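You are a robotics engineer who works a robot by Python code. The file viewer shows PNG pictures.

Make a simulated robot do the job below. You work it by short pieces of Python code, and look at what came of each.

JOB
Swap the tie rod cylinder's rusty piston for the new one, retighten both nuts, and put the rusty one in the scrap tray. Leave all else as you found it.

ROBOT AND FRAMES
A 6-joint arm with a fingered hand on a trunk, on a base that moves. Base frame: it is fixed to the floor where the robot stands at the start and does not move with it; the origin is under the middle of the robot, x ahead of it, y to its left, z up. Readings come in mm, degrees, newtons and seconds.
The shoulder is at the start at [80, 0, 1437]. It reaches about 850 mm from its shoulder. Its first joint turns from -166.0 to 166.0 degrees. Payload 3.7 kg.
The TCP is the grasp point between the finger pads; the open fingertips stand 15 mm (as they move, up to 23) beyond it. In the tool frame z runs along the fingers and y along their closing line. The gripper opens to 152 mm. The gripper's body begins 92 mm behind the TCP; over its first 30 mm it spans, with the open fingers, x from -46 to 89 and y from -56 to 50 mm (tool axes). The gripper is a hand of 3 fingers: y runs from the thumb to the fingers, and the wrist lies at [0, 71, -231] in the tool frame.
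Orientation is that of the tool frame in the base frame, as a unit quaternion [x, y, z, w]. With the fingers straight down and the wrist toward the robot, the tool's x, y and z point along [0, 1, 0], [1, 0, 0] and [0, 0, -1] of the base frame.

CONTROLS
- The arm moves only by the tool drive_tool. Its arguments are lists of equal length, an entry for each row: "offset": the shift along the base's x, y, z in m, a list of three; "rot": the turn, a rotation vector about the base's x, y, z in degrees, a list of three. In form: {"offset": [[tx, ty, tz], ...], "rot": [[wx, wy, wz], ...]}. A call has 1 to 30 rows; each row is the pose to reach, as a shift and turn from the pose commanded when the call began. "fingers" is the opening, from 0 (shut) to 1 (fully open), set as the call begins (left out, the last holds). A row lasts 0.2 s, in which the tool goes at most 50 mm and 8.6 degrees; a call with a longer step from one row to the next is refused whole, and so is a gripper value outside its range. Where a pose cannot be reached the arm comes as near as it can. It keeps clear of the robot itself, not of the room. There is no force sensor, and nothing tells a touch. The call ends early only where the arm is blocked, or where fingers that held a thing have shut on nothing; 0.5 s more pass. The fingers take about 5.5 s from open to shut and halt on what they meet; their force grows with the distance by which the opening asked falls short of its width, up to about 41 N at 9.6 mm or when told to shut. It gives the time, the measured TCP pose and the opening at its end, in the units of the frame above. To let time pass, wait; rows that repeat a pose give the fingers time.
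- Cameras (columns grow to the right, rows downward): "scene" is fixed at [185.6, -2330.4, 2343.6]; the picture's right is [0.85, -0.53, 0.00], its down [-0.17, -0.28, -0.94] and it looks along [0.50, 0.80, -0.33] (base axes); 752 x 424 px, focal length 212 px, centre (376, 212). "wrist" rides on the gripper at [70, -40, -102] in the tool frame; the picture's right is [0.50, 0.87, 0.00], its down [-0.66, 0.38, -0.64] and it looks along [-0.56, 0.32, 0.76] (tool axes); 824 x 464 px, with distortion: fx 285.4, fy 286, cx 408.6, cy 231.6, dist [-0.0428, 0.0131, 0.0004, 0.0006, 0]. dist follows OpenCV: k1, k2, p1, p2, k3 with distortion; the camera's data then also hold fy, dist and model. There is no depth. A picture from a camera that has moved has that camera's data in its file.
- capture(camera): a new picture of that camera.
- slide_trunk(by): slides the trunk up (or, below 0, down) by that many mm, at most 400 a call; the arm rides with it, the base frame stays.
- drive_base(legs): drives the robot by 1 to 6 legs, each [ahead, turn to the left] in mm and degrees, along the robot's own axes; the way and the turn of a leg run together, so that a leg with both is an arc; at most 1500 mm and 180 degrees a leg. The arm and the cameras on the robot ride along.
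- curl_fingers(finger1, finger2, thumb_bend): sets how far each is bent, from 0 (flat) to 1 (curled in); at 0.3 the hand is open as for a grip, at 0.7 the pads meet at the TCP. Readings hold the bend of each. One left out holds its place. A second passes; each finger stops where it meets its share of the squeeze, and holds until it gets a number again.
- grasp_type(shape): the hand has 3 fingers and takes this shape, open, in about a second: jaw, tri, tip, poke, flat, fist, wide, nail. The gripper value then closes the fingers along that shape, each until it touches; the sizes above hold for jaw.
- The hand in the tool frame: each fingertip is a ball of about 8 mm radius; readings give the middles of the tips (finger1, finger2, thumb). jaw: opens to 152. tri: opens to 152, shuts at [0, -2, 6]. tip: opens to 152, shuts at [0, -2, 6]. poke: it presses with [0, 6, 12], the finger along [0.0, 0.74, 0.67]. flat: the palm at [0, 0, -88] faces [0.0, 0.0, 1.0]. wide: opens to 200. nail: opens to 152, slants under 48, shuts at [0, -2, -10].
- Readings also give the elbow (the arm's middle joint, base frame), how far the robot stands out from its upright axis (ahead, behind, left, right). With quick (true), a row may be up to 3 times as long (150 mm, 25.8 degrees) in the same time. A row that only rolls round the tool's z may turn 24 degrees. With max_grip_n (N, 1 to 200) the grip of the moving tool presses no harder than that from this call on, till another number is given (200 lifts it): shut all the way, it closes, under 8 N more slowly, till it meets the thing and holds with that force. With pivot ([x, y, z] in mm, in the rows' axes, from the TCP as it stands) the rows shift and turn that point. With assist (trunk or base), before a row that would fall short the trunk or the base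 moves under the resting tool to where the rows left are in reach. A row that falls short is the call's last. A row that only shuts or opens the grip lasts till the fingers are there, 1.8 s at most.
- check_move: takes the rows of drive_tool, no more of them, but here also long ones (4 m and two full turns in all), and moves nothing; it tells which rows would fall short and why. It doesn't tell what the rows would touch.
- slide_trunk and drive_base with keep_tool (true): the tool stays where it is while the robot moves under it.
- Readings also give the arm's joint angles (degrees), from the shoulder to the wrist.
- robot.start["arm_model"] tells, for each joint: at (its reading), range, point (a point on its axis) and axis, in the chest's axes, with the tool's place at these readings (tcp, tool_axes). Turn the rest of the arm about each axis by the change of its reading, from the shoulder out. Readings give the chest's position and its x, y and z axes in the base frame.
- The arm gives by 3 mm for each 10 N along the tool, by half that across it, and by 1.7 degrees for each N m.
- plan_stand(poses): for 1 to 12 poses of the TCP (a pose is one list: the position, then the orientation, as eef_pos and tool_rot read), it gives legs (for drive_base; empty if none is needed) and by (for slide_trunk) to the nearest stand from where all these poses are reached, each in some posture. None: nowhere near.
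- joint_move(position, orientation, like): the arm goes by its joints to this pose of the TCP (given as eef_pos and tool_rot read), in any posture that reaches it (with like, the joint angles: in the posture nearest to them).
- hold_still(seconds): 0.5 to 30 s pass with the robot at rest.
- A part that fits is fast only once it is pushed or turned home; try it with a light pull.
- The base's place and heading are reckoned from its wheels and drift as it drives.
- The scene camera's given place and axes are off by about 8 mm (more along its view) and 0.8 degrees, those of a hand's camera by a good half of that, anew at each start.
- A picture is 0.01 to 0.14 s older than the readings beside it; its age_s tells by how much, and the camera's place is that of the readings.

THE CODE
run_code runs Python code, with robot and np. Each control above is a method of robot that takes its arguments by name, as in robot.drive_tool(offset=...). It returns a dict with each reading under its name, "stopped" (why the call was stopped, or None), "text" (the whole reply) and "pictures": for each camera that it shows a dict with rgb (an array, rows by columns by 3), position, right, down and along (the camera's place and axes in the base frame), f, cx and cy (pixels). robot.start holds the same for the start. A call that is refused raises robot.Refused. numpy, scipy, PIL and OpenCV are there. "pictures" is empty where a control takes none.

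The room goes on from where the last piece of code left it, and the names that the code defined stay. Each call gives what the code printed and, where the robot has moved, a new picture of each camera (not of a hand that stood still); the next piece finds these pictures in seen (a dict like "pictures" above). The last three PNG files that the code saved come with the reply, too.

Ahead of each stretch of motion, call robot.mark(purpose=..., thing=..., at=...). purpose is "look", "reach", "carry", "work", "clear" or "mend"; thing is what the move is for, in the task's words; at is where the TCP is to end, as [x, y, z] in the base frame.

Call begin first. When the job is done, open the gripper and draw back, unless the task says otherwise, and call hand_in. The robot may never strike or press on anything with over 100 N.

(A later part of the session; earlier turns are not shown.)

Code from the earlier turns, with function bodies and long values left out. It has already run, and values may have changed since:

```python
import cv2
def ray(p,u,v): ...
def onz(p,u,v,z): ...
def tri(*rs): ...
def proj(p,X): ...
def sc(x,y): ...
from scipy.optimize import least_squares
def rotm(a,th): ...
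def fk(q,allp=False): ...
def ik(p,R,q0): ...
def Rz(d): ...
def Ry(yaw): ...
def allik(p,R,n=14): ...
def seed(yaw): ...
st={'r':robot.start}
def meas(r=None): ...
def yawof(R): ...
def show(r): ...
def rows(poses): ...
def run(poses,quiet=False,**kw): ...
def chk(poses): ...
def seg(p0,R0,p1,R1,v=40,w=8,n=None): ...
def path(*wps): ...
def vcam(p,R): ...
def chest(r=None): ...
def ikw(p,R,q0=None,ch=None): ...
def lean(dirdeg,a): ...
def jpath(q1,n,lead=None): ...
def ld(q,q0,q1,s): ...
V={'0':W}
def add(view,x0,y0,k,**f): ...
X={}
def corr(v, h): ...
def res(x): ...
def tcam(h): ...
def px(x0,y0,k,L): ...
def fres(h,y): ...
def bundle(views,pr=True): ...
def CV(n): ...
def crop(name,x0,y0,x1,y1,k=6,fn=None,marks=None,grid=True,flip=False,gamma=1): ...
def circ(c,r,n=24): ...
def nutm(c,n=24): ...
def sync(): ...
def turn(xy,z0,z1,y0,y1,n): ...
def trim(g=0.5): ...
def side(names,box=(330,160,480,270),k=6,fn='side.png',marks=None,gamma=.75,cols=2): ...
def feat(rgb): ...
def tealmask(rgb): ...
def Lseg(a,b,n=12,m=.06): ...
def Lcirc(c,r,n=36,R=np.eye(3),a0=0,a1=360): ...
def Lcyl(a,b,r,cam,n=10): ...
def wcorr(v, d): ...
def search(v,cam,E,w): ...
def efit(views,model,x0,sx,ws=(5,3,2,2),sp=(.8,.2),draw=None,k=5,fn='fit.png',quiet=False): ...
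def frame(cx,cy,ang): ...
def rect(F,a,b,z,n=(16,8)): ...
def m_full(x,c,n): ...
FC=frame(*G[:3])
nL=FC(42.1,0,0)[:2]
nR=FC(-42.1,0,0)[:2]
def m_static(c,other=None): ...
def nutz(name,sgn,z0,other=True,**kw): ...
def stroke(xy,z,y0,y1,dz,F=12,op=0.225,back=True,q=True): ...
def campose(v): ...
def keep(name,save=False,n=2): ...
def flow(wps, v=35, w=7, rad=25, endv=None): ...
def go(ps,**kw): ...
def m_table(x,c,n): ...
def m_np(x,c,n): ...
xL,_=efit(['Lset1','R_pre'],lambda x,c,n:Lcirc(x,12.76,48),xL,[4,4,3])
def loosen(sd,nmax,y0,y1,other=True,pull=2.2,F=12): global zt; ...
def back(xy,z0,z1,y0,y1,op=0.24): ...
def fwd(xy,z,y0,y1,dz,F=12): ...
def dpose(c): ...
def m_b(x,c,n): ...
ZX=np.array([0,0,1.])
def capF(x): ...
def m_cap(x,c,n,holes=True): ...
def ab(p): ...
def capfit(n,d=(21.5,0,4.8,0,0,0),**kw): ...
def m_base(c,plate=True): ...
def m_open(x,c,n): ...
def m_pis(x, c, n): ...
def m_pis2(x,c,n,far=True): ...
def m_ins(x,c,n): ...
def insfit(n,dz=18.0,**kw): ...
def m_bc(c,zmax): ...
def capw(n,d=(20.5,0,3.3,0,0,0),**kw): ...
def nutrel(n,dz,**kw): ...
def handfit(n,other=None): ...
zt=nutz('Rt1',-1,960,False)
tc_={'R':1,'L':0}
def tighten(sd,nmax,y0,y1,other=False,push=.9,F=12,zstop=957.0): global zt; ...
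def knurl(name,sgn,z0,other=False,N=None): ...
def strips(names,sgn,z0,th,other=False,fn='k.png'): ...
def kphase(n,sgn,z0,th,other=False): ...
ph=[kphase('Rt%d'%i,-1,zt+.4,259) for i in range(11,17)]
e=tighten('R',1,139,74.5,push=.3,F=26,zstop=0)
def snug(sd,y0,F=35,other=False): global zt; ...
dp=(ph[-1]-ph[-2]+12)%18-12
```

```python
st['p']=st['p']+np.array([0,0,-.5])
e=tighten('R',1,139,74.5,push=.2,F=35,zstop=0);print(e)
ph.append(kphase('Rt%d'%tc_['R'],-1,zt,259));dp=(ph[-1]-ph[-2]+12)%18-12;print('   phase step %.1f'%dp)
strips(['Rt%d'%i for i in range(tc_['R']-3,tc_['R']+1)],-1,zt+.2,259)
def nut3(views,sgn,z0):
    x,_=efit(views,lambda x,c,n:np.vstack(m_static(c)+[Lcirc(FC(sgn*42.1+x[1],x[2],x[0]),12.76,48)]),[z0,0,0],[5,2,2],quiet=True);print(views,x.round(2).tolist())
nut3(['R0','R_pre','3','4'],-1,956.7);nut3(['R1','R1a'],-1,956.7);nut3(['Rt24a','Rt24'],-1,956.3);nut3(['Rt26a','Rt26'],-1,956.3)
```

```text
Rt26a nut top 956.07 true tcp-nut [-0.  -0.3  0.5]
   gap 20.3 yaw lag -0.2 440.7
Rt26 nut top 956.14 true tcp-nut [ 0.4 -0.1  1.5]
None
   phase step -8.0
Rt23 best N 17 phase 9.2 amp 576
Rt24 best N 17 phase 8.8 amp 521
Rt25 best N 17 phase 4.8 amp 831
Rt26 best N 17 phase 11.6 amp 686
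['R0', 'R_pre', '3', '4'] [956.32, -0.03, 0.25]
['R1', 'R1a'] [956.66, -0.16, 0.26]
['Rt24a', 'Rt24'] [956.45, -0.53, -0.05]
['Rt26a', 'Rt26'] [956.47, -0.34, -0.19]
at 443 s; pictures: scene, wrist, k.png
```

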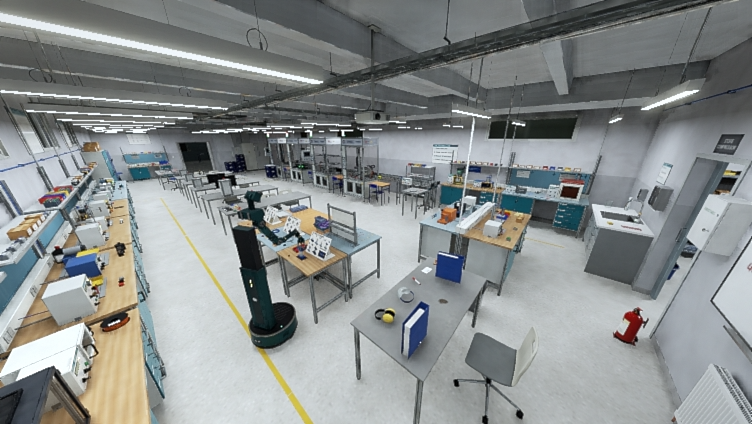

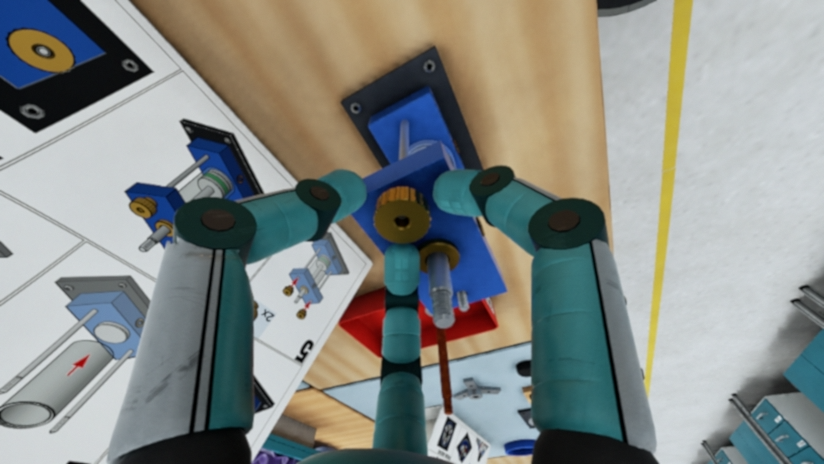

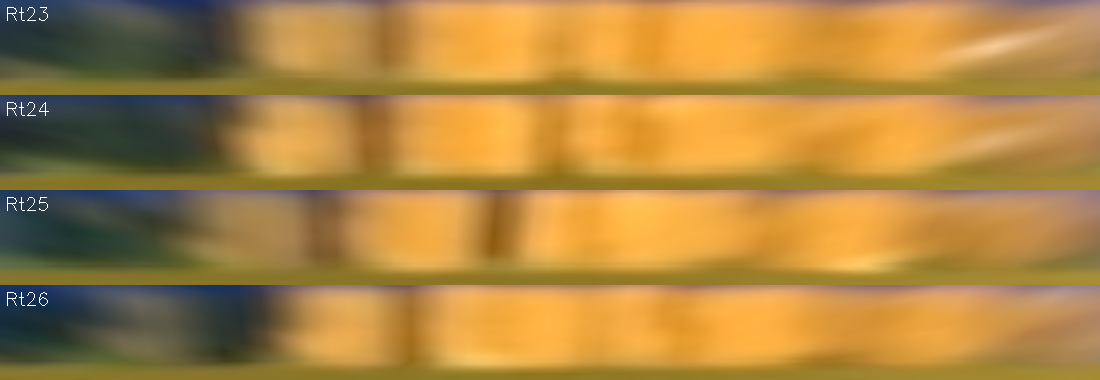

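```python
k1=X['card'];k2,e2=tri(ray(CV('2'),371,367),ray(CV('P3'),143,343));k3,e3=tri(ray(CV('2'),138,89),ray(CV('C0'),26,80));print(ab(k1),ab(k2),ab(k3),e2,e3)
kn=np.cross(k2-k1,k3-k1);kn/=np.linalg.norm(kn)
def static3d(c,u,v):
    o,d=ray(c,u,v);t=((k1-o)@kn)/(d@kn);Q=o+t*d
    if t>0:
        s_=np.linalg.lstsq(np.stack([k2-k1,k3-k1],1),Q-k1,rcond=None)[0]
        if (s_>.02).all() and (s_<.98).all(): return Q
    if d[2]>-.15: return None
    Q=o+d*(803-o[2])/d[2];q=ab(Q)
    if q[1]<-175: return o+d*(0-o[2])/d[2]
    if q[1]>-150: return Q
def relcam(ref,n,cref):
    g0,g1=[cv2.cvtColor(V[k]['rgb'],cv2.COLOR_RGB2GRAY) for k in(ref,n)]
    g1=np.clip(g1*(g0.mean()/g1.mean()),0,255).astype(np.uint8)
    m=np.full(g0.shape,255,np.uint8)
    cv2.fillPoly(m,[np.array(q) for q in ([(95,464),(160,190),(350,155),(385,200),(275,280),(270,464)],[(670,464),(620,190),(490,150),(420,165),(420,225),(515,280),(520,464)],[(365,464),(370,230),(435,230),(440,464)],[(0,435),(824,435),(824,464),(0,464)])],0)
    hull=cv2.convexHull(proj(cref,[FC(a_,b_,z) for a_ in(-62,62) for b_ in(-36,36) for z in(885,990)]).astype(np.int32));cv2.fillPoly(m,[hull],0)
    p0=cv2.goodFeaturesToTrack(g0,400,.01,6,mask=m);p1,ok,_=cv2.calcOpticalFlowPyrLK(g0,g1,p0,None,winSize=(13,13),maxLevel=2)
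    Q=[static3d(cref,*p[0]) for p in p0];k=[i for i,q in enumerate(Q) if q is not None and ok[i]];Q=np.array([Q[i] for i in k]);t=p1[k,0]
    s=least_squares(lambda d:(proj(wcorr(cref,d),Q)-t).ravel(),np.zeros(6)+1e-3,loss='soft_l1',f_scale=.1)
    return wcorr(cref,s.x),np.median(np.abs(s.fun))
def series(ref,names,sgn,z0):
    cref=handfit(ref)
    for n in names:
        c,e=relcam(ref,n,cref) if n!=ref else (cref,0)
        z=np.array([z0,0,0.]);w=c['position']-FC(sgn*42.1,0,0);w[2]=0;w/=np.linalg.norm(w);sd_=np.cross(ZX,w)
        mod=lambda z:Lcirc(FC(sgn*42.1,0,z[0])+z[1]*sd_,12.76+z[2],120)
        for ww in(4,3,2,2):
            T=search(V[n],c,mod(z),ww);z=least_squares(lambda z:np.r_[((proj(c,mod(z)[:,:3])-T[0])*T[1]).sum(1)[T[2]],z[2]*3],z,loss='soft_l1',f_scale=.4).x
        y=np.zeros(2);modb=lambda y:Lcirc(FC(y[0],y[1],943.06),13,90)
        for ww in(3,2,2):
            T=search(V[n],c,modb(y),ww);y=least_squares(lambda y:np.r_[((proj(c,modb(y)[:,:3])-T[0])*T[1]).sum(1)[T[2]],y*.1],y+1e-3,loss='soft_l1',f_scale=.4).x
        print(n,'nut z %.2f side %.2f dr %.2f | bushing %.2f %.2f | res %.2f'%(*z,*y,e))
series('Rt20',['R1a','R2a','R3a']+['Rt%d'%i for i in range(16,27)],-1,956.5)
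series('R0',['R0','R1','R2','R3']+['Rt%da'%i for i in (18,19,20,21,22,23,24,26)],-1,956.7)
```

```text
[106.  125.  803.5] [ 113.1  275.4 1066. ] [-314.4  143.1  802.5] [0.1, 0.1] [0.9, 0.9]
R1a nut z 955.92 side 0.10 dr 0.06 | bushing -0.65 -0.36 | res 0.09
R2a nut z 956.14 side 0.17 dr 0.01 | bushing -0.60 -0.28 | res 0.08
R3a nut z 956.30 side 0.09 dr -0.00 | bushing -0.65 -0.29 | res 0.08
Rt16 nut z 957.11 side 0.12 dr 0.15 | bushing -0.28 0.12 | res 0.07
Rt17 nut z 956.92 side 0.07 dr 0.14 | bushing -0.26 0.19 | res 0.08
Rt18 nut z 956.82 side 0.15 dr 0.11 | bushing -0.26 0.17 | res 0.07
Rt19 nut z 956.70 side 0.10 dr 0.10 | bushing -0.19 0.26 | res 0.07
Rt20 nut z 956.48 side 0.12 dr 0.04 | bushing -0.40 0.15 | res 0.00
Rt21 nut z 956.47 side 0.13 dr 0.11 | bushing -0.21 0.20 | res 0.09
Rt22 nut z 956.32 side 0.17 dr 0.10 | bushing -0.13 0.14 | res 0.08
Rt23 nut z 956.19 side 0.14 dr 0.07 | bushing -0.15 0.34 | res 0.08
Rt24 nut z 955.99 side 0.20 dr 0.07 | bushing -0.22 0.16 | res 0.08
Rt25 nut z 955.79 side 0.14 dr 0.07 | bushing -0.47 0.07 | res 0.07
Rt26 nut z 955.70 side 0.14 dr 0.11 | bushing -0.53 -0.12 | res 0.08
R0 nut z 956.61 side 0.22 dr 0.02 | bushing 1.01 1.00 | res 0.00
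R1 nut z 956.56 side 0.04 dr -0.03 | bushing 1.15 0.89 | res 0.12
R2 nut z 956.64 side 0.16 dr 0.02 | bushing 3.52 1.87 | res 0.11
R3 nut z 956.67 side 0.14 dr -0.00 | bushing 0.40 0.29 | res 0.12
Rt18a nut z 957.42 side 0.00 dr 0.02 | bushing -1.64 -0.59 | res 0.14
Rt19a nut z 957.02 side 0.07 dr 0.10 | bushing -0.20 0.02 | res 0.09
Rt20a nut z 957.06 side 0.06 dr 0.08 | bushing -0.67 -0.10 | res 0.11
Rt21a nut z 956.59 side 0.02 dr 0.07 | bushing 0.84 1.59 | res 0.13
Rt22a nut z 956.74 side -0.01 dr -0.01 | bushing -1.19 -0.43 | res 0.11
Rt23a nut z 956.55 side 0.03 dr 0.03 | bushing 0.59 1.20 | res 0.12
Rt24a nut z 956.50 side -0.02 dr -0.02 | bushing 0.35 0.20 | res 0.15
Rt26a nut z 955.82 side -0.03 dr 0.16 | bushing 0.81 1.73 | res 0.16
at 443 s; pictures: none, as the robot has not moved
```

```python
zt=955.9
e=tighten('R',1,139,74.5,push=.2,F=35,zstop=0);print(e)
ph.append(kphase('Rt%d'%tc_['R'],-1,zt,259));dp=(ph[-1]-ph[-2]+12)%18-12;print('   phase step %.1f'%dp)
strips(['Rt%d'%i for i in range(tc_['R']-3,tc_['R']+1)],-1,zt+.2,259)
series('Rt20',['Rt%d'%i for i in range(24,tc_['R']+1)],-1,956)
```

```text
Rt27a nut top 955.76 true tcp-nut [ 0.2 -0.1  0.6]
   gap 22.6 yaw lag 0.1 444.8
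Rt27 nut top 956.28 true tcp-nut [0.5 0.5 1.2]
None
   phase step -1.9
Rt24 best N 17 phase 8.8 amp 521
Rt25 best N 17 phase 4.8 amp 831
Rt26 best N 17 phase 11.6 amp 686
Rt27 best N 17 phase 10.6 amp 520
Rt24 nut z 955.99 side 0.20 dr 0.07 | bushing -0.22 0.16 | res 0.08
Rt25 nut z 955.79 side 0.14 dr 0.07 | bushing -0.47 0.07 | res 0.07
Rt26 nut z 955.70 side 0.14 dr 0.11 | bushing -0.53 -0.12 | res 0.08
Rt27 nut z 955.67 side 0.14 dr 0.06 | bushing -0.38 -0.08 | res 0.06
at 447 s; pictures: scene, wrist, k.png
```

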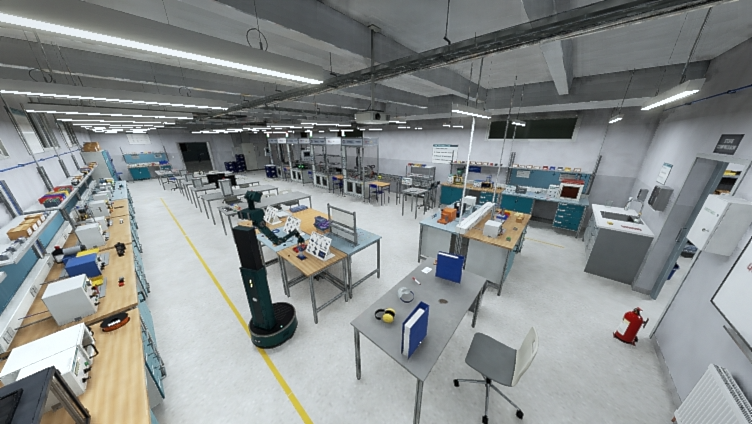

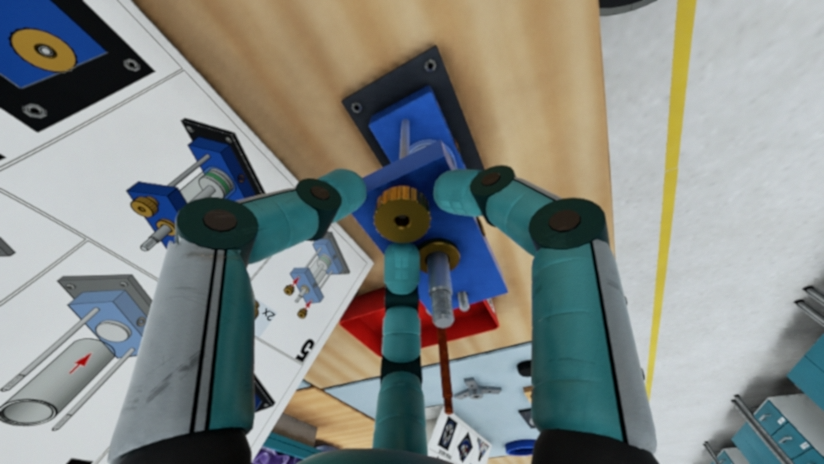

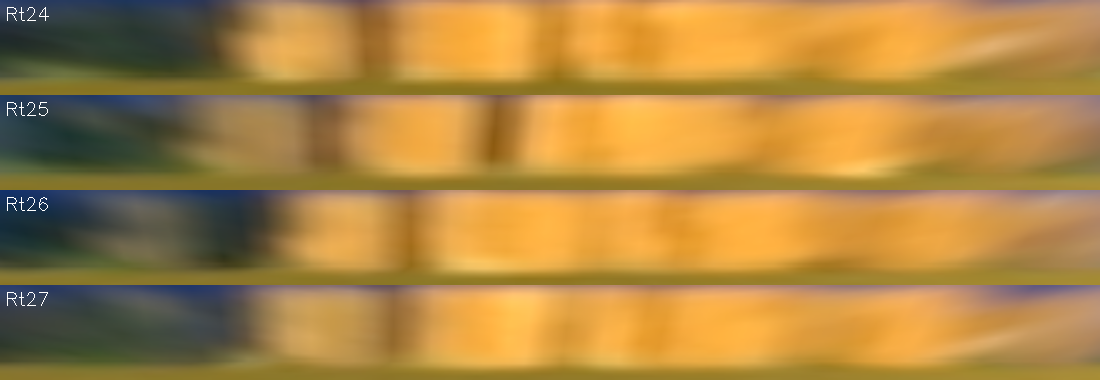

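```python
def capseries(ref,names):
    cref=handfit(ref)
    for n in names:
        c,e=relcam(ref,n,cref) if n!=ref else (cref,0)
        def mod(x):
            F,R=capF(x);return np.vstack(rect(F,54,28,0,(40,24))+[Lcirc(F(0,0,4.36),13,48,R),Lseg(F(-54,-28,-19.05),F(-54,28,-19.05),24),Lseg(F(-54,-28,-19.05),F(54,-28,-19.05),40)])
        x0=np.array([0,0,938.7,0,0,0.]);x=x0+1e-3
        for ww in(3,2,2):
            T=search(V[n],c,mod(x),ww);x=least_squares(lambda x:np.r_[((proj(c,mod(x)[:,:3])-T[0])*T[1]).sum(1)[T[2]],(x-x0)*.3],x,loss='soft_l1',f_scale=.3).x
        print(n,x.round(2).tolist())
capseries('Rt20',['R1a','R2a']+['Rt%d'%i for i in range(20,28)])
capseries('R0',['R0','R1']+['Rt%da'%i for i in (21,22,23,24,26,27)])
side(['Rt22a','Rt26a','Rt27a','Rt22','Rt26','Rt27'],box=(340,150,500,320),k=4,cols=3)
```

```text
R1a [-0.46, -0.4, 938.66, 0.53, -0.04, -0.38]
R2a [-0.35, -0.32, 938.57, 0.43, -0.11, -0.34]
Rt20 [-0.28, -0.04, 938.81, -0.03, -0.02, -0.24]
Rt21 [-0.23, 0.04, 938.81, 0.41, -0.3, -0.28]
Rt22 [-0.29, -0.08, 939.03, 0.07, -0.2, -0.33]
Rt23 [-0.34, -0.04, 939.02, 0.5, -0.3, -0.21]
Rt24 [-0.21, 0.02, 938.75, 0.48, -0.27, -0.14]
Rt25 [-0.4, -0.12, 938.83, 0.09, -0.23, -0.3]
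Rt26 [-0.5, -0.32, 939.0, 0.12, 0.37, 0.05]
Rt27 [-0.84, -0.34, 939.36, 0.13, 0.89, -0.04]
R0 [-0.0, 0.03, 938.69, 0.43, 0.07, 0.21]
R1 [0.16, 0.09, 938.3, 0.46, 0.46, 0.05]
Rt21a [0.54, 0.47, 938.16, 0.34, 0.29, 0.26]
Rt22a [0.46, 0.53, 938.21, 0.36, 0.48, 0.3]
Rt23a [0.52, 0.39, 938.43, 0.28, 0.15, 0.16]
Rt24a [0.44, 0.51, 938.21, 0.48, 0.48, 0.38]
Rt26a [0.59, 0.06, 938.31, 0.31, 0.11, 0.43]
Rt27a [0.28, 0.16, 938.43, 0.25, 0.85, 0.52]
at 447 s; pictures: side.png
```

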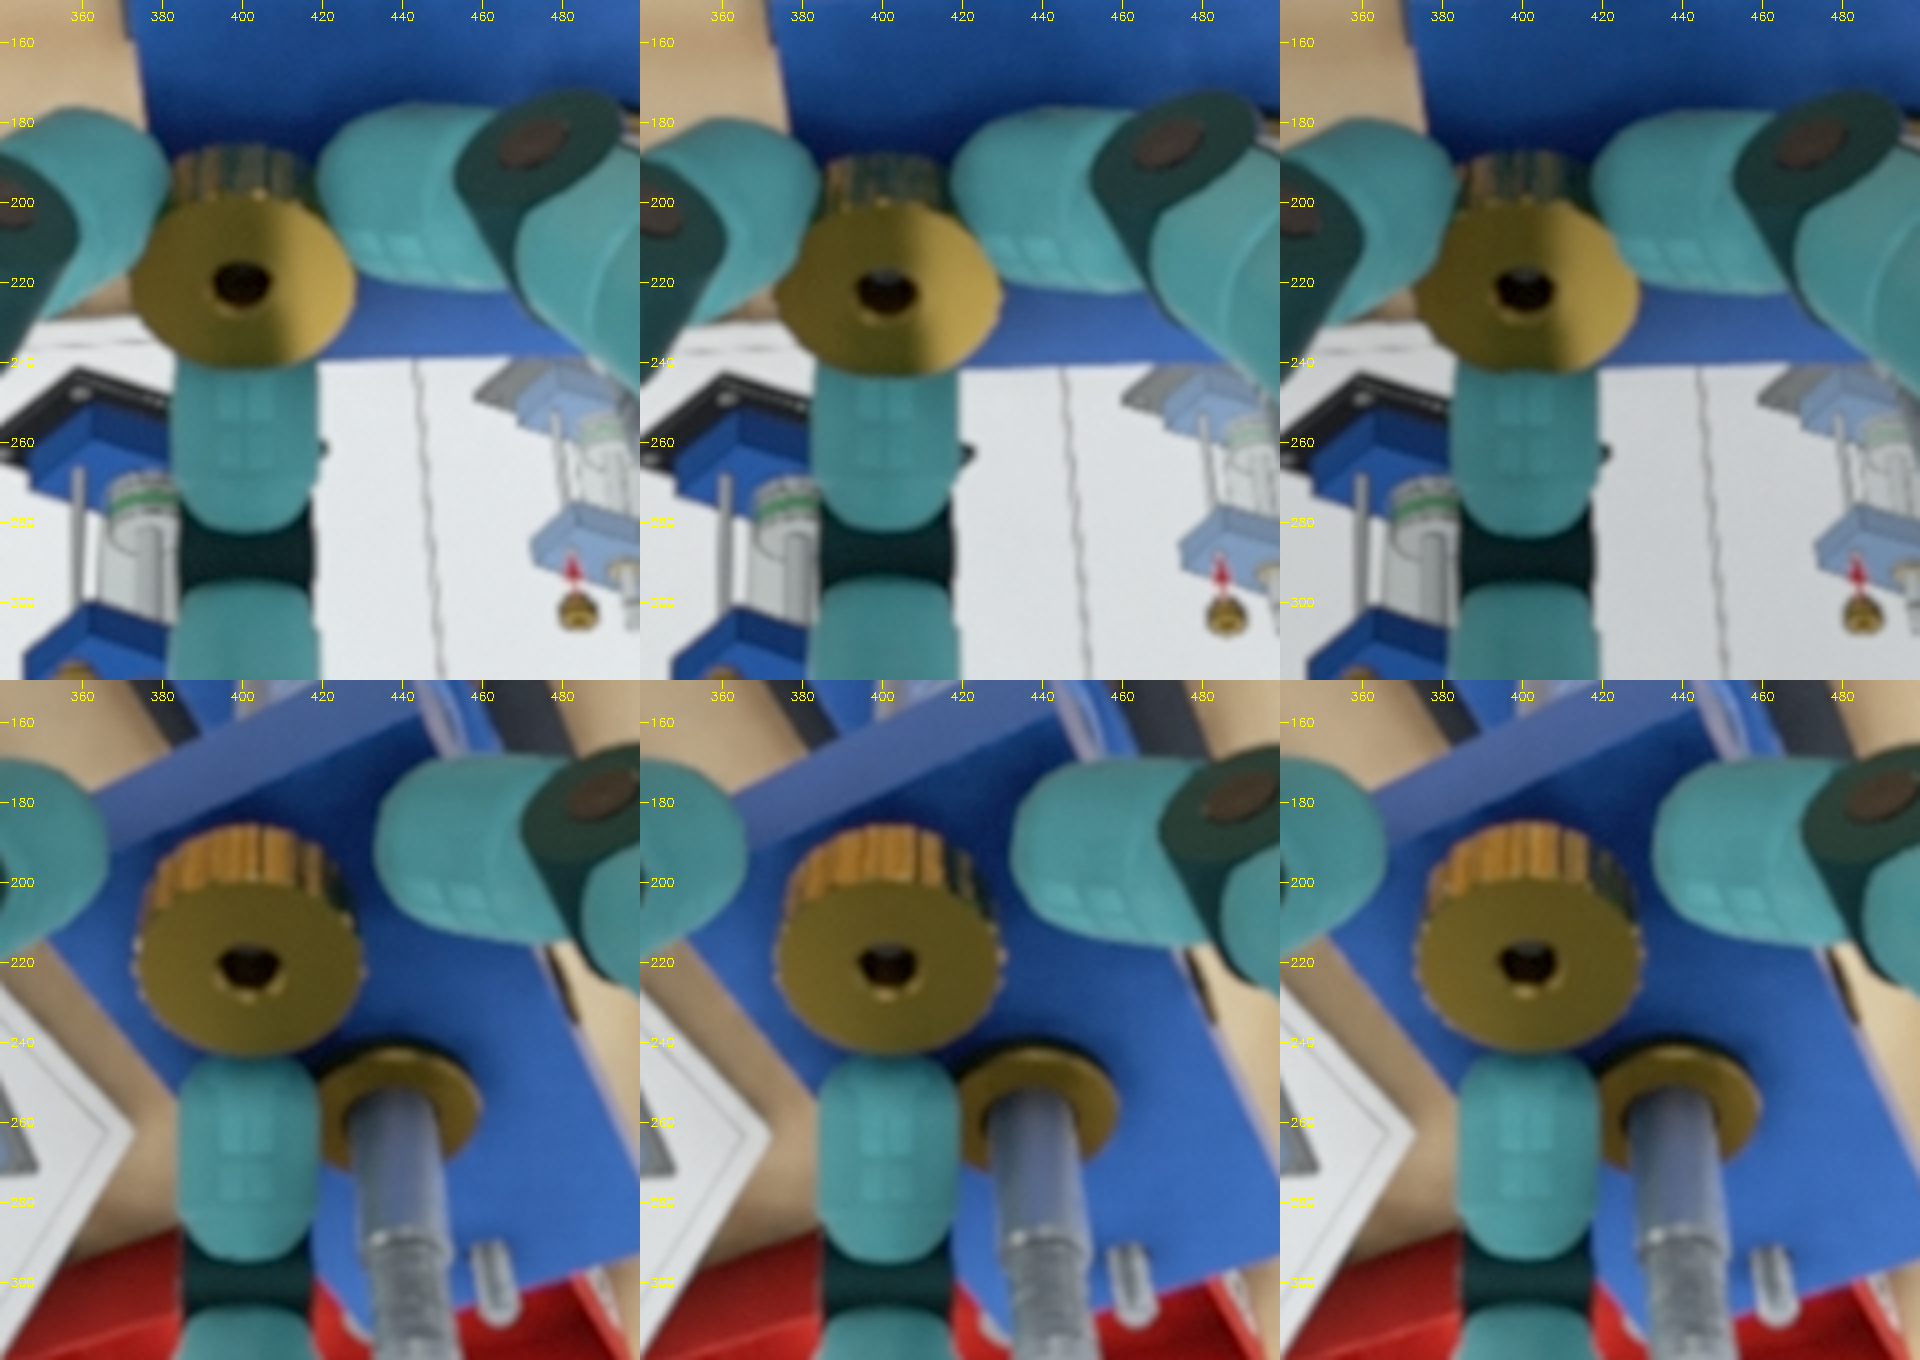

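```python
robot.mark(purpose='mend',thing='right nut',at=[*nR,958])
z=957.9
r=run(turn(nR,z,z,139,76,4),True)
r=fwd(nR,z,76,139,.2,22)
keep('Rb1');capseries('Rt20',['Rb1'])
r=back(nR,z+.2,z+.1,139,78)
r=fwd(nR,z+.1,78,139,.2,14)
keep('Rb2');capseries('Rt20',['Rb2']);series('Rt20',['Rt25','Rt27','Rb1','Rb2'],-1,956);show(r)
```

```text
Rb1 [-0.4, -0.38, 938.66, 0.84, 0.13, -0.05]
Rb2 [-0.18, -0.46, 938.52, -0.23, -0.01, -0.81]
Rt25 nut z 955.79 side 0.14 dr 0.07 | bushing -0.47 0.07 | res 0.07
Rt27 nut z 955.67 side 0.14 dr 0.06 | bushing -0.38 -0.08 | res 0.06
Rb1 nut z 955.82 side 0.07 dr -0.02 | bushing -0.52 -0.28 | res 0.09
Rb2 nut z 955.92 side 0.10 dr -0.04 | bushing -0.44 -0.44 | res 0.07
stop: None | t 454.3 pos [650.9 287.1 958.6] cmd [652.2 285.4 958.2] yaw 139.2 dRot [-0.15, 0.06, 0.18] gap 21.9 bend [0.65, 0.66, 0.64] tips [[15.9, 8.9, 6.1], [-14.8, 8.3, 4.1], [0.4, -19.2, 5.7]] q [12.0, 24.5, 0.0, 75.8, -37.5, -85.9, -111.4] chest [160.0, 62.2, 1472.5]
at 454 s; pictures: scene, wrist
```

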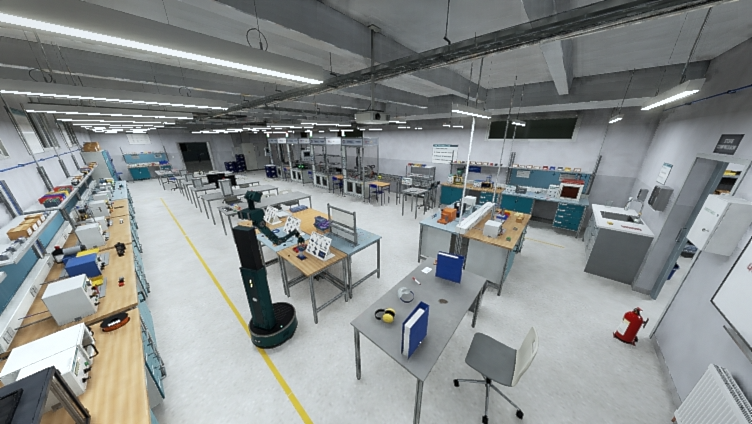

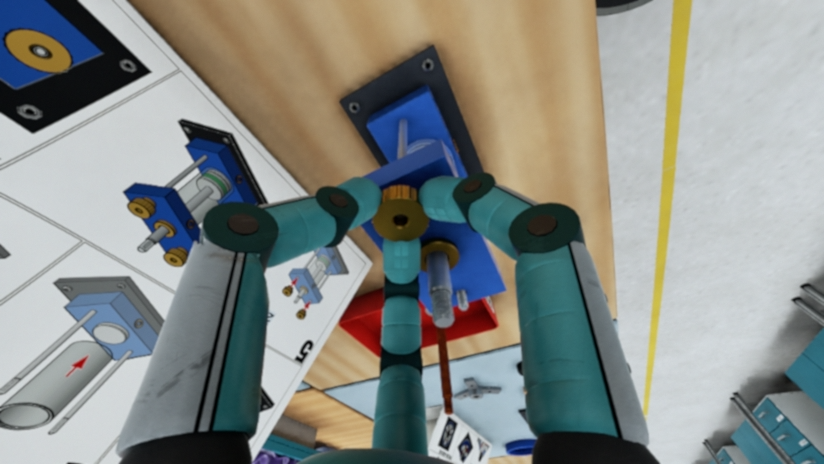

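```python
robot.mark(purpose='clear',thing='right nut',at=[*nR,1006])
r=run([([*nR,z],Ry(y)) for z,y in ((958.3,139),(958.5,139),(959,139),(966,138),(982,137),(996,137),(1006,139))],fingers=0.24)
keep('Rb3')
pL=xL[:2].copy()
robot.mark(purpose='reach',thing='left nut',at=[*pL,817])
r=go(flow([([*FC(90,-75,0)[:2],1008],Ry(155)),([*pL,945],Ry(165)),([*pL,836],None)],rad=40))
keep('L_g0')
print(V['L_g0']['pose'][0]-st['p'])
d=nutrel('L_g0',815.1-(V['L_g0']['pose'][0][2]+meas()[0][2])/2,draw=(340,140,470,250),sz=.5)
```

```text
stop: None | t 457.0 pos [ 652.9  287.3 1005.9] cmd [ 652.2  285.4 1006. ] yaw 139.1 dRot [0.19, -0.42, 0.13] gap 36.4 bend [0.6, 0.61, 0.61] tips [[23.4, 13.7, 5.6], [-22.7, 12.8, 6.4], [-0.1, -25.0, 5.7]] q [12.1, 25.5, 0.0, 84.6, -37.5, -93.4, -117.0] chest [160.1, 61.6, 1473.3]
stop: None | t 460.0 pos [500.7 451.4 837.8] cmd [498.5 450.9 836. ] yaw 164.9 dRot [0.12, -0.34, -0.11] gap 36.4 bend [0.6, 0.61, 0.61] tips [[23.4, 13.7, 5.6], [-22.7, 12.8, 6.4], [-0.1, -25.0, 5.7]] q [-17.3, 24.0, 0.0, 49.7, -42.3, -67.4, -90.8] chest [160.0, 61.7, 1473.3]
[ 1.3 -1.3  1.1]
L_g0 nut-tcp [-1.14, -0.2, -22.36]
at 460 s; pictures: scene, wrist, fit.png
```

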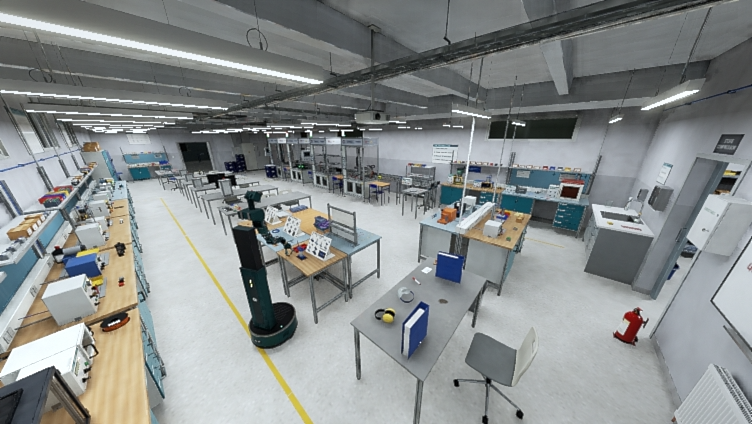

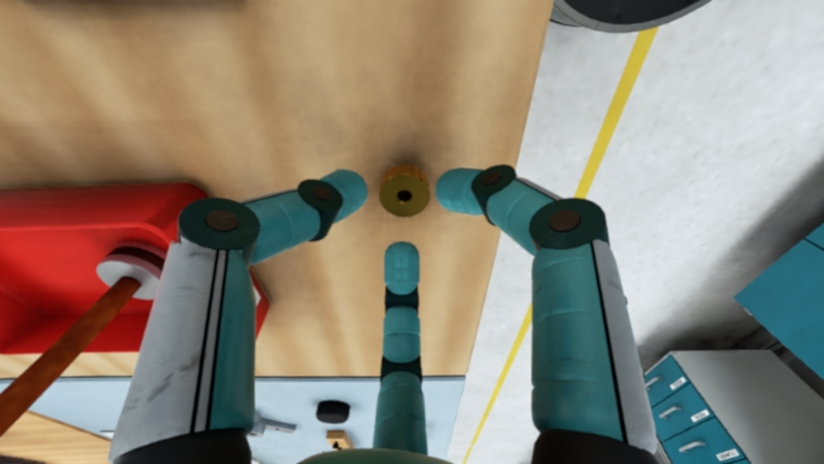

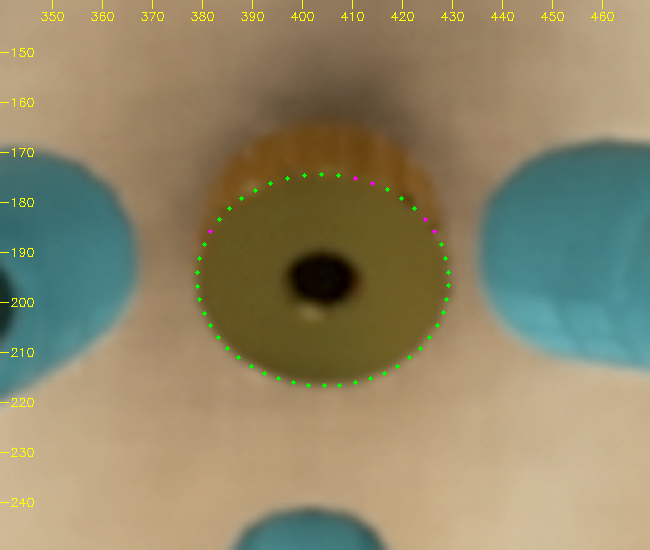

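```python
st['p']=st['p']-np.r_[d[:2],0]
r=go(path(([*pL,822],None,15),([*pL,815.8],None,7)),fingers=0.215)
r=run([([*pL,815.8],Ry(165))],fingers=0.0,max_grip_n=12)
keep('L_g1')
robot.mark(purpose='carry',thing='left nut',at=[*nL,962])
r=go(flow([([*pL,940],Ry(170)),([*FC(110,-62,0)[:2],987],Ry(188)),([*nL,987],Ry(199.5)),([*nL,979],None)],rad=30,endv=4))
keep('L_g2',n=3)
side(['L_g1','L_g2','L20a'],box=(340,140,470,270),k=5,cols=3)
c_=handfit('L_g2',-1);print(c_['pose'][0]-[*nL,0],proj(c_,[*nL,938.7]),proj(c_,[*nL,952.3]));dpose(c_)
```

```text
stop: None | t 460.9 pos [498.3 452.  816.4] cmd [498.5 450.9 815.8] yaw 165.0 dRot [0.12, -0.34, 0.05] gap 33.4 bend [0.61, 0.62, 0.61] tips [[21.3, 12.4, 5.6], [-20.8, 12.4, 6.2], [0.3, -24.6, 5.6]] q [-17.6, 26.9, 0.0, 39.6, -44.7, -62.4, -85.2] chest [160.1, 61.8, 1473.3]
stop: None | t 462.3 pos [498.1 451.6 816.2] cmd [498.5 450.9 815.8] yaw 164.9 dRot [0.12, -0.34, -0.11] gap 23.7 bend [0.64, 0.67, 0.63] tips [[17.8, 10.0, 6.4], [-13.1, 7.2, 5.8], [0.2, -21.0, 6.6]] q [-17.6, 26.8, 0.0, 39.7, -44.6, -62.4, -85.2] chest [160.2, 61.8, 1473.3]
stop: None | t 465.2 pos [627.3 367.3 978.1] cmd [628.  366.1 979. ] yaw -160.5 dRot [0.19, -0.13, 0.04] gap 23.8 bend [0.64, 0.66, 0.63] tips [[17.8, 10.0, 6.4], [-12.9, 8.3, 5.2], [-0.2, -20.2, 5.2]] q [8.2, 19.8, 0.0, 87.8, -9.7, -68.5, -165.3] chest [160.3, 61.9, 1473.3]
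[ -0.4  -0.3 978.5] [[401.8 178.6]] [[401.2 192. ]]
true-cmd [-0.36, -0.28, -0.45] [0.35, -0.07, -0.05]
at 465 s; pictures: scene, wrist, side.png
```

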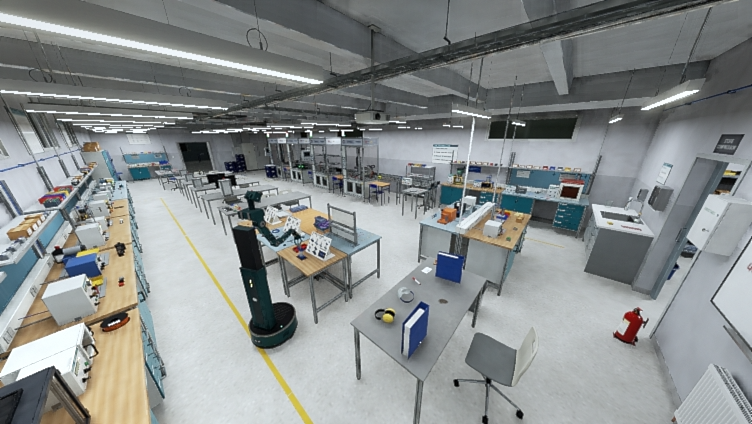

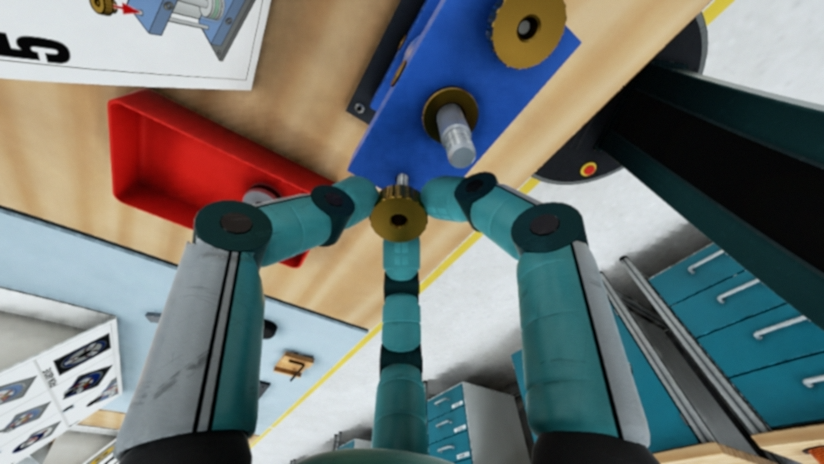

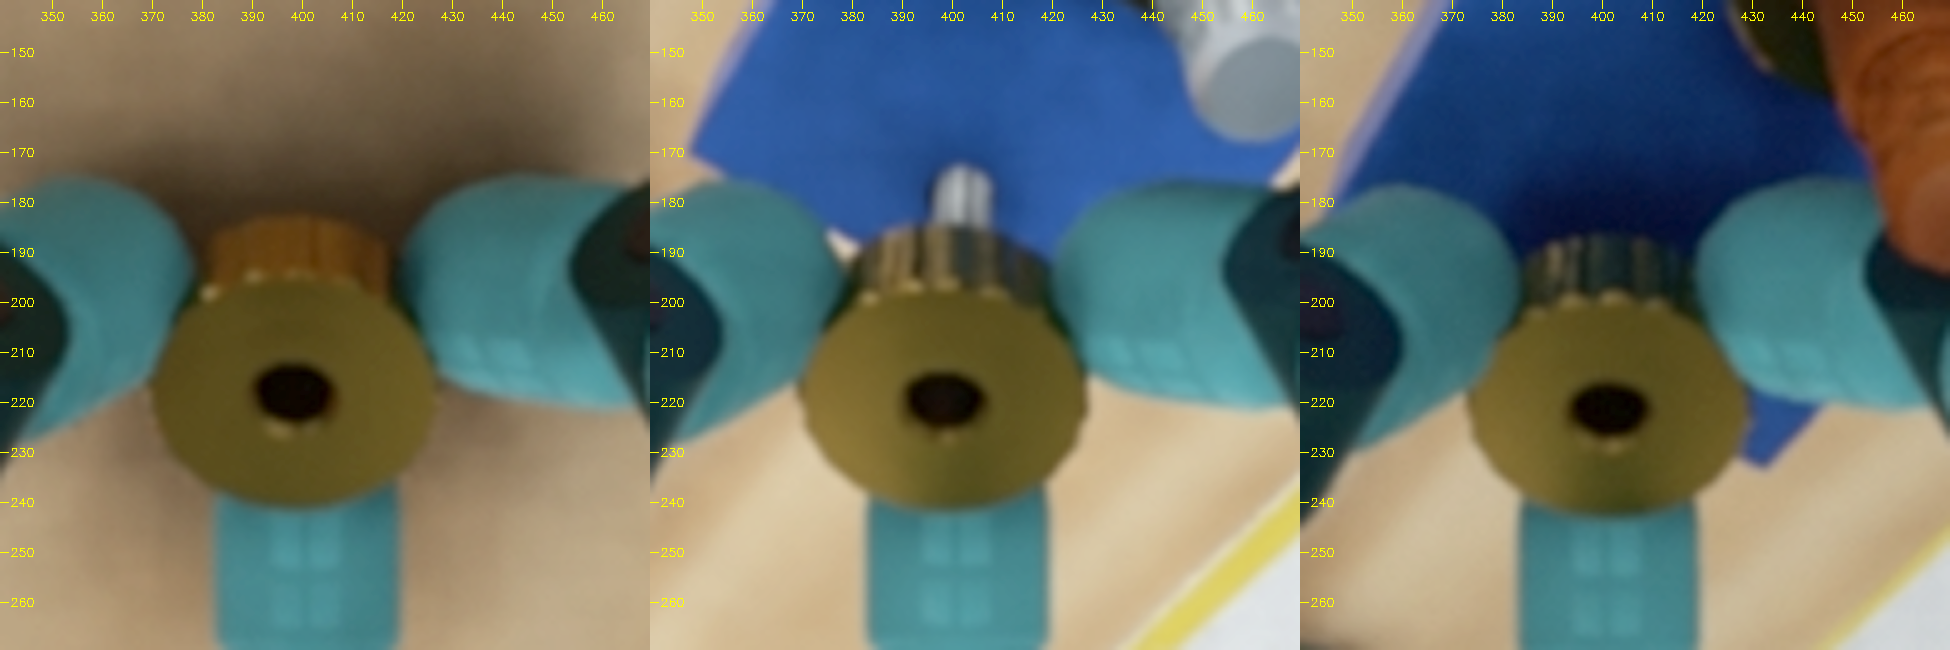

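```python
for z in (978.5,979.5,980.5): print(z,onz(c_,398.4,219.9,z)-[*nL,0])
e=(onz(c_,398.4,219.9,979.4)-[*nL,0])[:2]
qL=nL-e
r=run(path(([*qL,976],None,3),([*qL,964],None,2.4)))
keep('L_s0');z_=nutz('L_s0',1,964.5,True);c_=handfit('L_s0',-1);dpose(c_)
side(['L_g2','L_s0'],box=(340,140,470,270),k=5)
```

```text
978.5 [  2.2  -1.1 978.5]
979.5 [  2.8  -1.6 979.5]
980.5 [  3.3  -2.2 980.5]
stop: None | t 467.1 pos [624.5 368.9 965.2] cmd [625.3 367.7 964. ] yaw -160.5 dRot [0.19, -0.13, 0.04] gap 23.7 bend [0.64, 0.67, 0.63] tips [[17.8, 10.0, 6.4], [-12.9, 8.3, 5.2], [-0.2, -20.2, 5.2]] q [7.8, 19.3, 0.0, 85.4, -10.3, -65.8, -164.3] chest [160.0, 61.4, 1473.3]
L_s0 nut top 964.83 true tcp-nut [-2.8  1.3 -0.5]
true-cmd [0.15, -0.25, 0.46] [0.22, -0.09, -0.22]
at 467 s; pictures: scene, wrist, side.png
```

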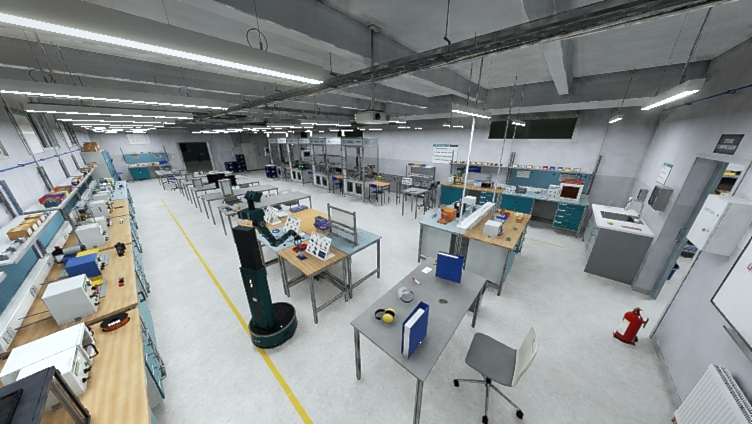

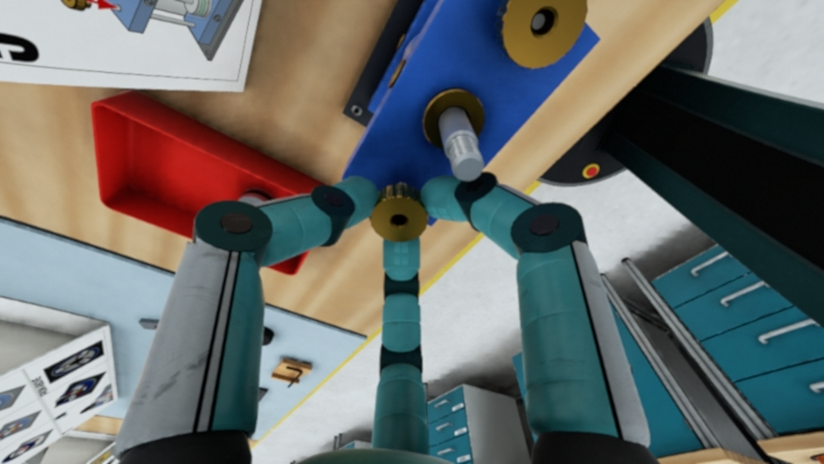

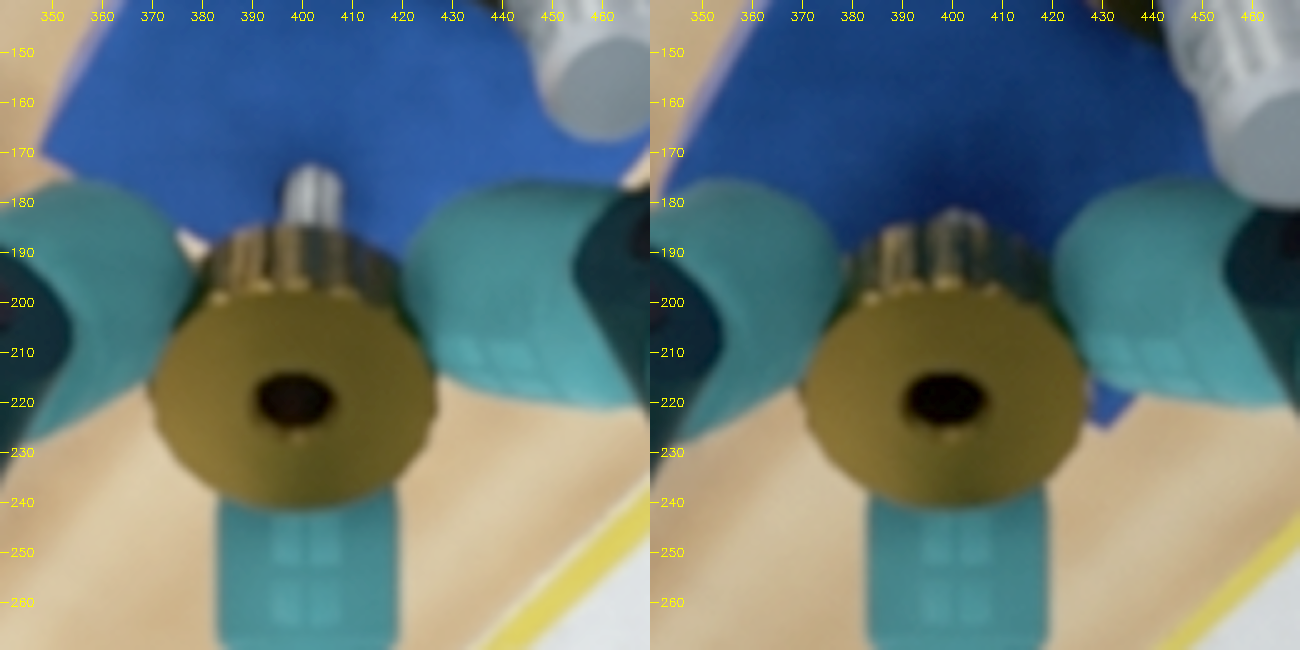

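```python
robot.mark(purpose='work',thing='left nut',at=[*nL,958])
def orb(y,z,f=1): return (np.r_[nL-f*(Rz(y-199.5)[:2,:2]@e),z],Ry(y))
r=run([orb(199.5,961.5),orb(199.5,959.2)]+[orb(199.5-65*i/7,959-1.0*i/7) for i in range(1,8)])
keep('Lt1a',n=1);za=nutz('Lt1a',1,960.3,True)
r=run([orb(134.8,958.1),orb(135.1,958.4),orb(136,959,.6)]+[orb(136+63.5*i/5,959+2.5*i/5,0) for i in range(1,6)],True,fingers=0.24)
keep('Lt1',n=1);zt=nutz('Lt1',1,960.2,True);tc_['L']=1
print(tighten('L',5,199.5,134.5,True))
side(['Lt1a','Lt1']+list(V)[-2:],k=5)
```

```text
stop: None | t 469.4 pos [627.1 369.5 959.6] cmd [628.3 369.2 958. ] yaw 134.4 dRot [0.28, -0.38, -0.09] gap 24.5 bend [0.65, 0.67, 0.63] tips [[17.8, 10.0, 6.4], [-14.0, 7.0, 5.2], [-0.2, -20.2, 5.2]] q [1.5, 30.9, 0.0, 65.0, -40.0, -91.8, -96.5] chest [160.0, 61.4, 1473.3]
Lt1a nut top 959.86 true tcp-nut [-0.4  2.6 -0.3]
Lt1 nut top 959.90 true tcp-nut [0.5 0.6 2.6]
Lt2a nut top 960.04 true tcp-nut [-0.2 -1.   1.3]
   gap 21.8 yaw lag 0.0 473.6
Lt2 nut top 959.63 true tcp-nut [0.  0.3 2.1]
Lt3a nut top 959.46 true tcp-nut [-0.2 -0.3  1.8]
   gap 21.0 yaw lag 0.1 477.8
Lt3 nut top 959.32 true tcp-nut [1.  1.  2.7]
Lt4a nut top 959.43 true tcp-nut [ 0.7 -0.9  0.8]
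   gap 19.9 yaw lag 0.1 482.1
Lt4 nut top 959.42 true tcp-nut [0.4 0.1 1.4]
Lt5a nut top 959.18 true tcp-nut [-0.3 -0.5  1.3]
   gap 22.8 yaw lag 0.1 486.3
Lt5 nut top 959.22 true tcp-nut [0.5 1.2 2.4]
Lt6a nut top 959.34 true tcp-nut [-0.1 -0.4  1.6]
   gap 23.6 yaw lag 0.3 490.6
Lt6 nut top 958.97 true tcp-nut [-0.   0.5  2.6]
None
at 493 s; pictures: scene, wrist, side.png
```

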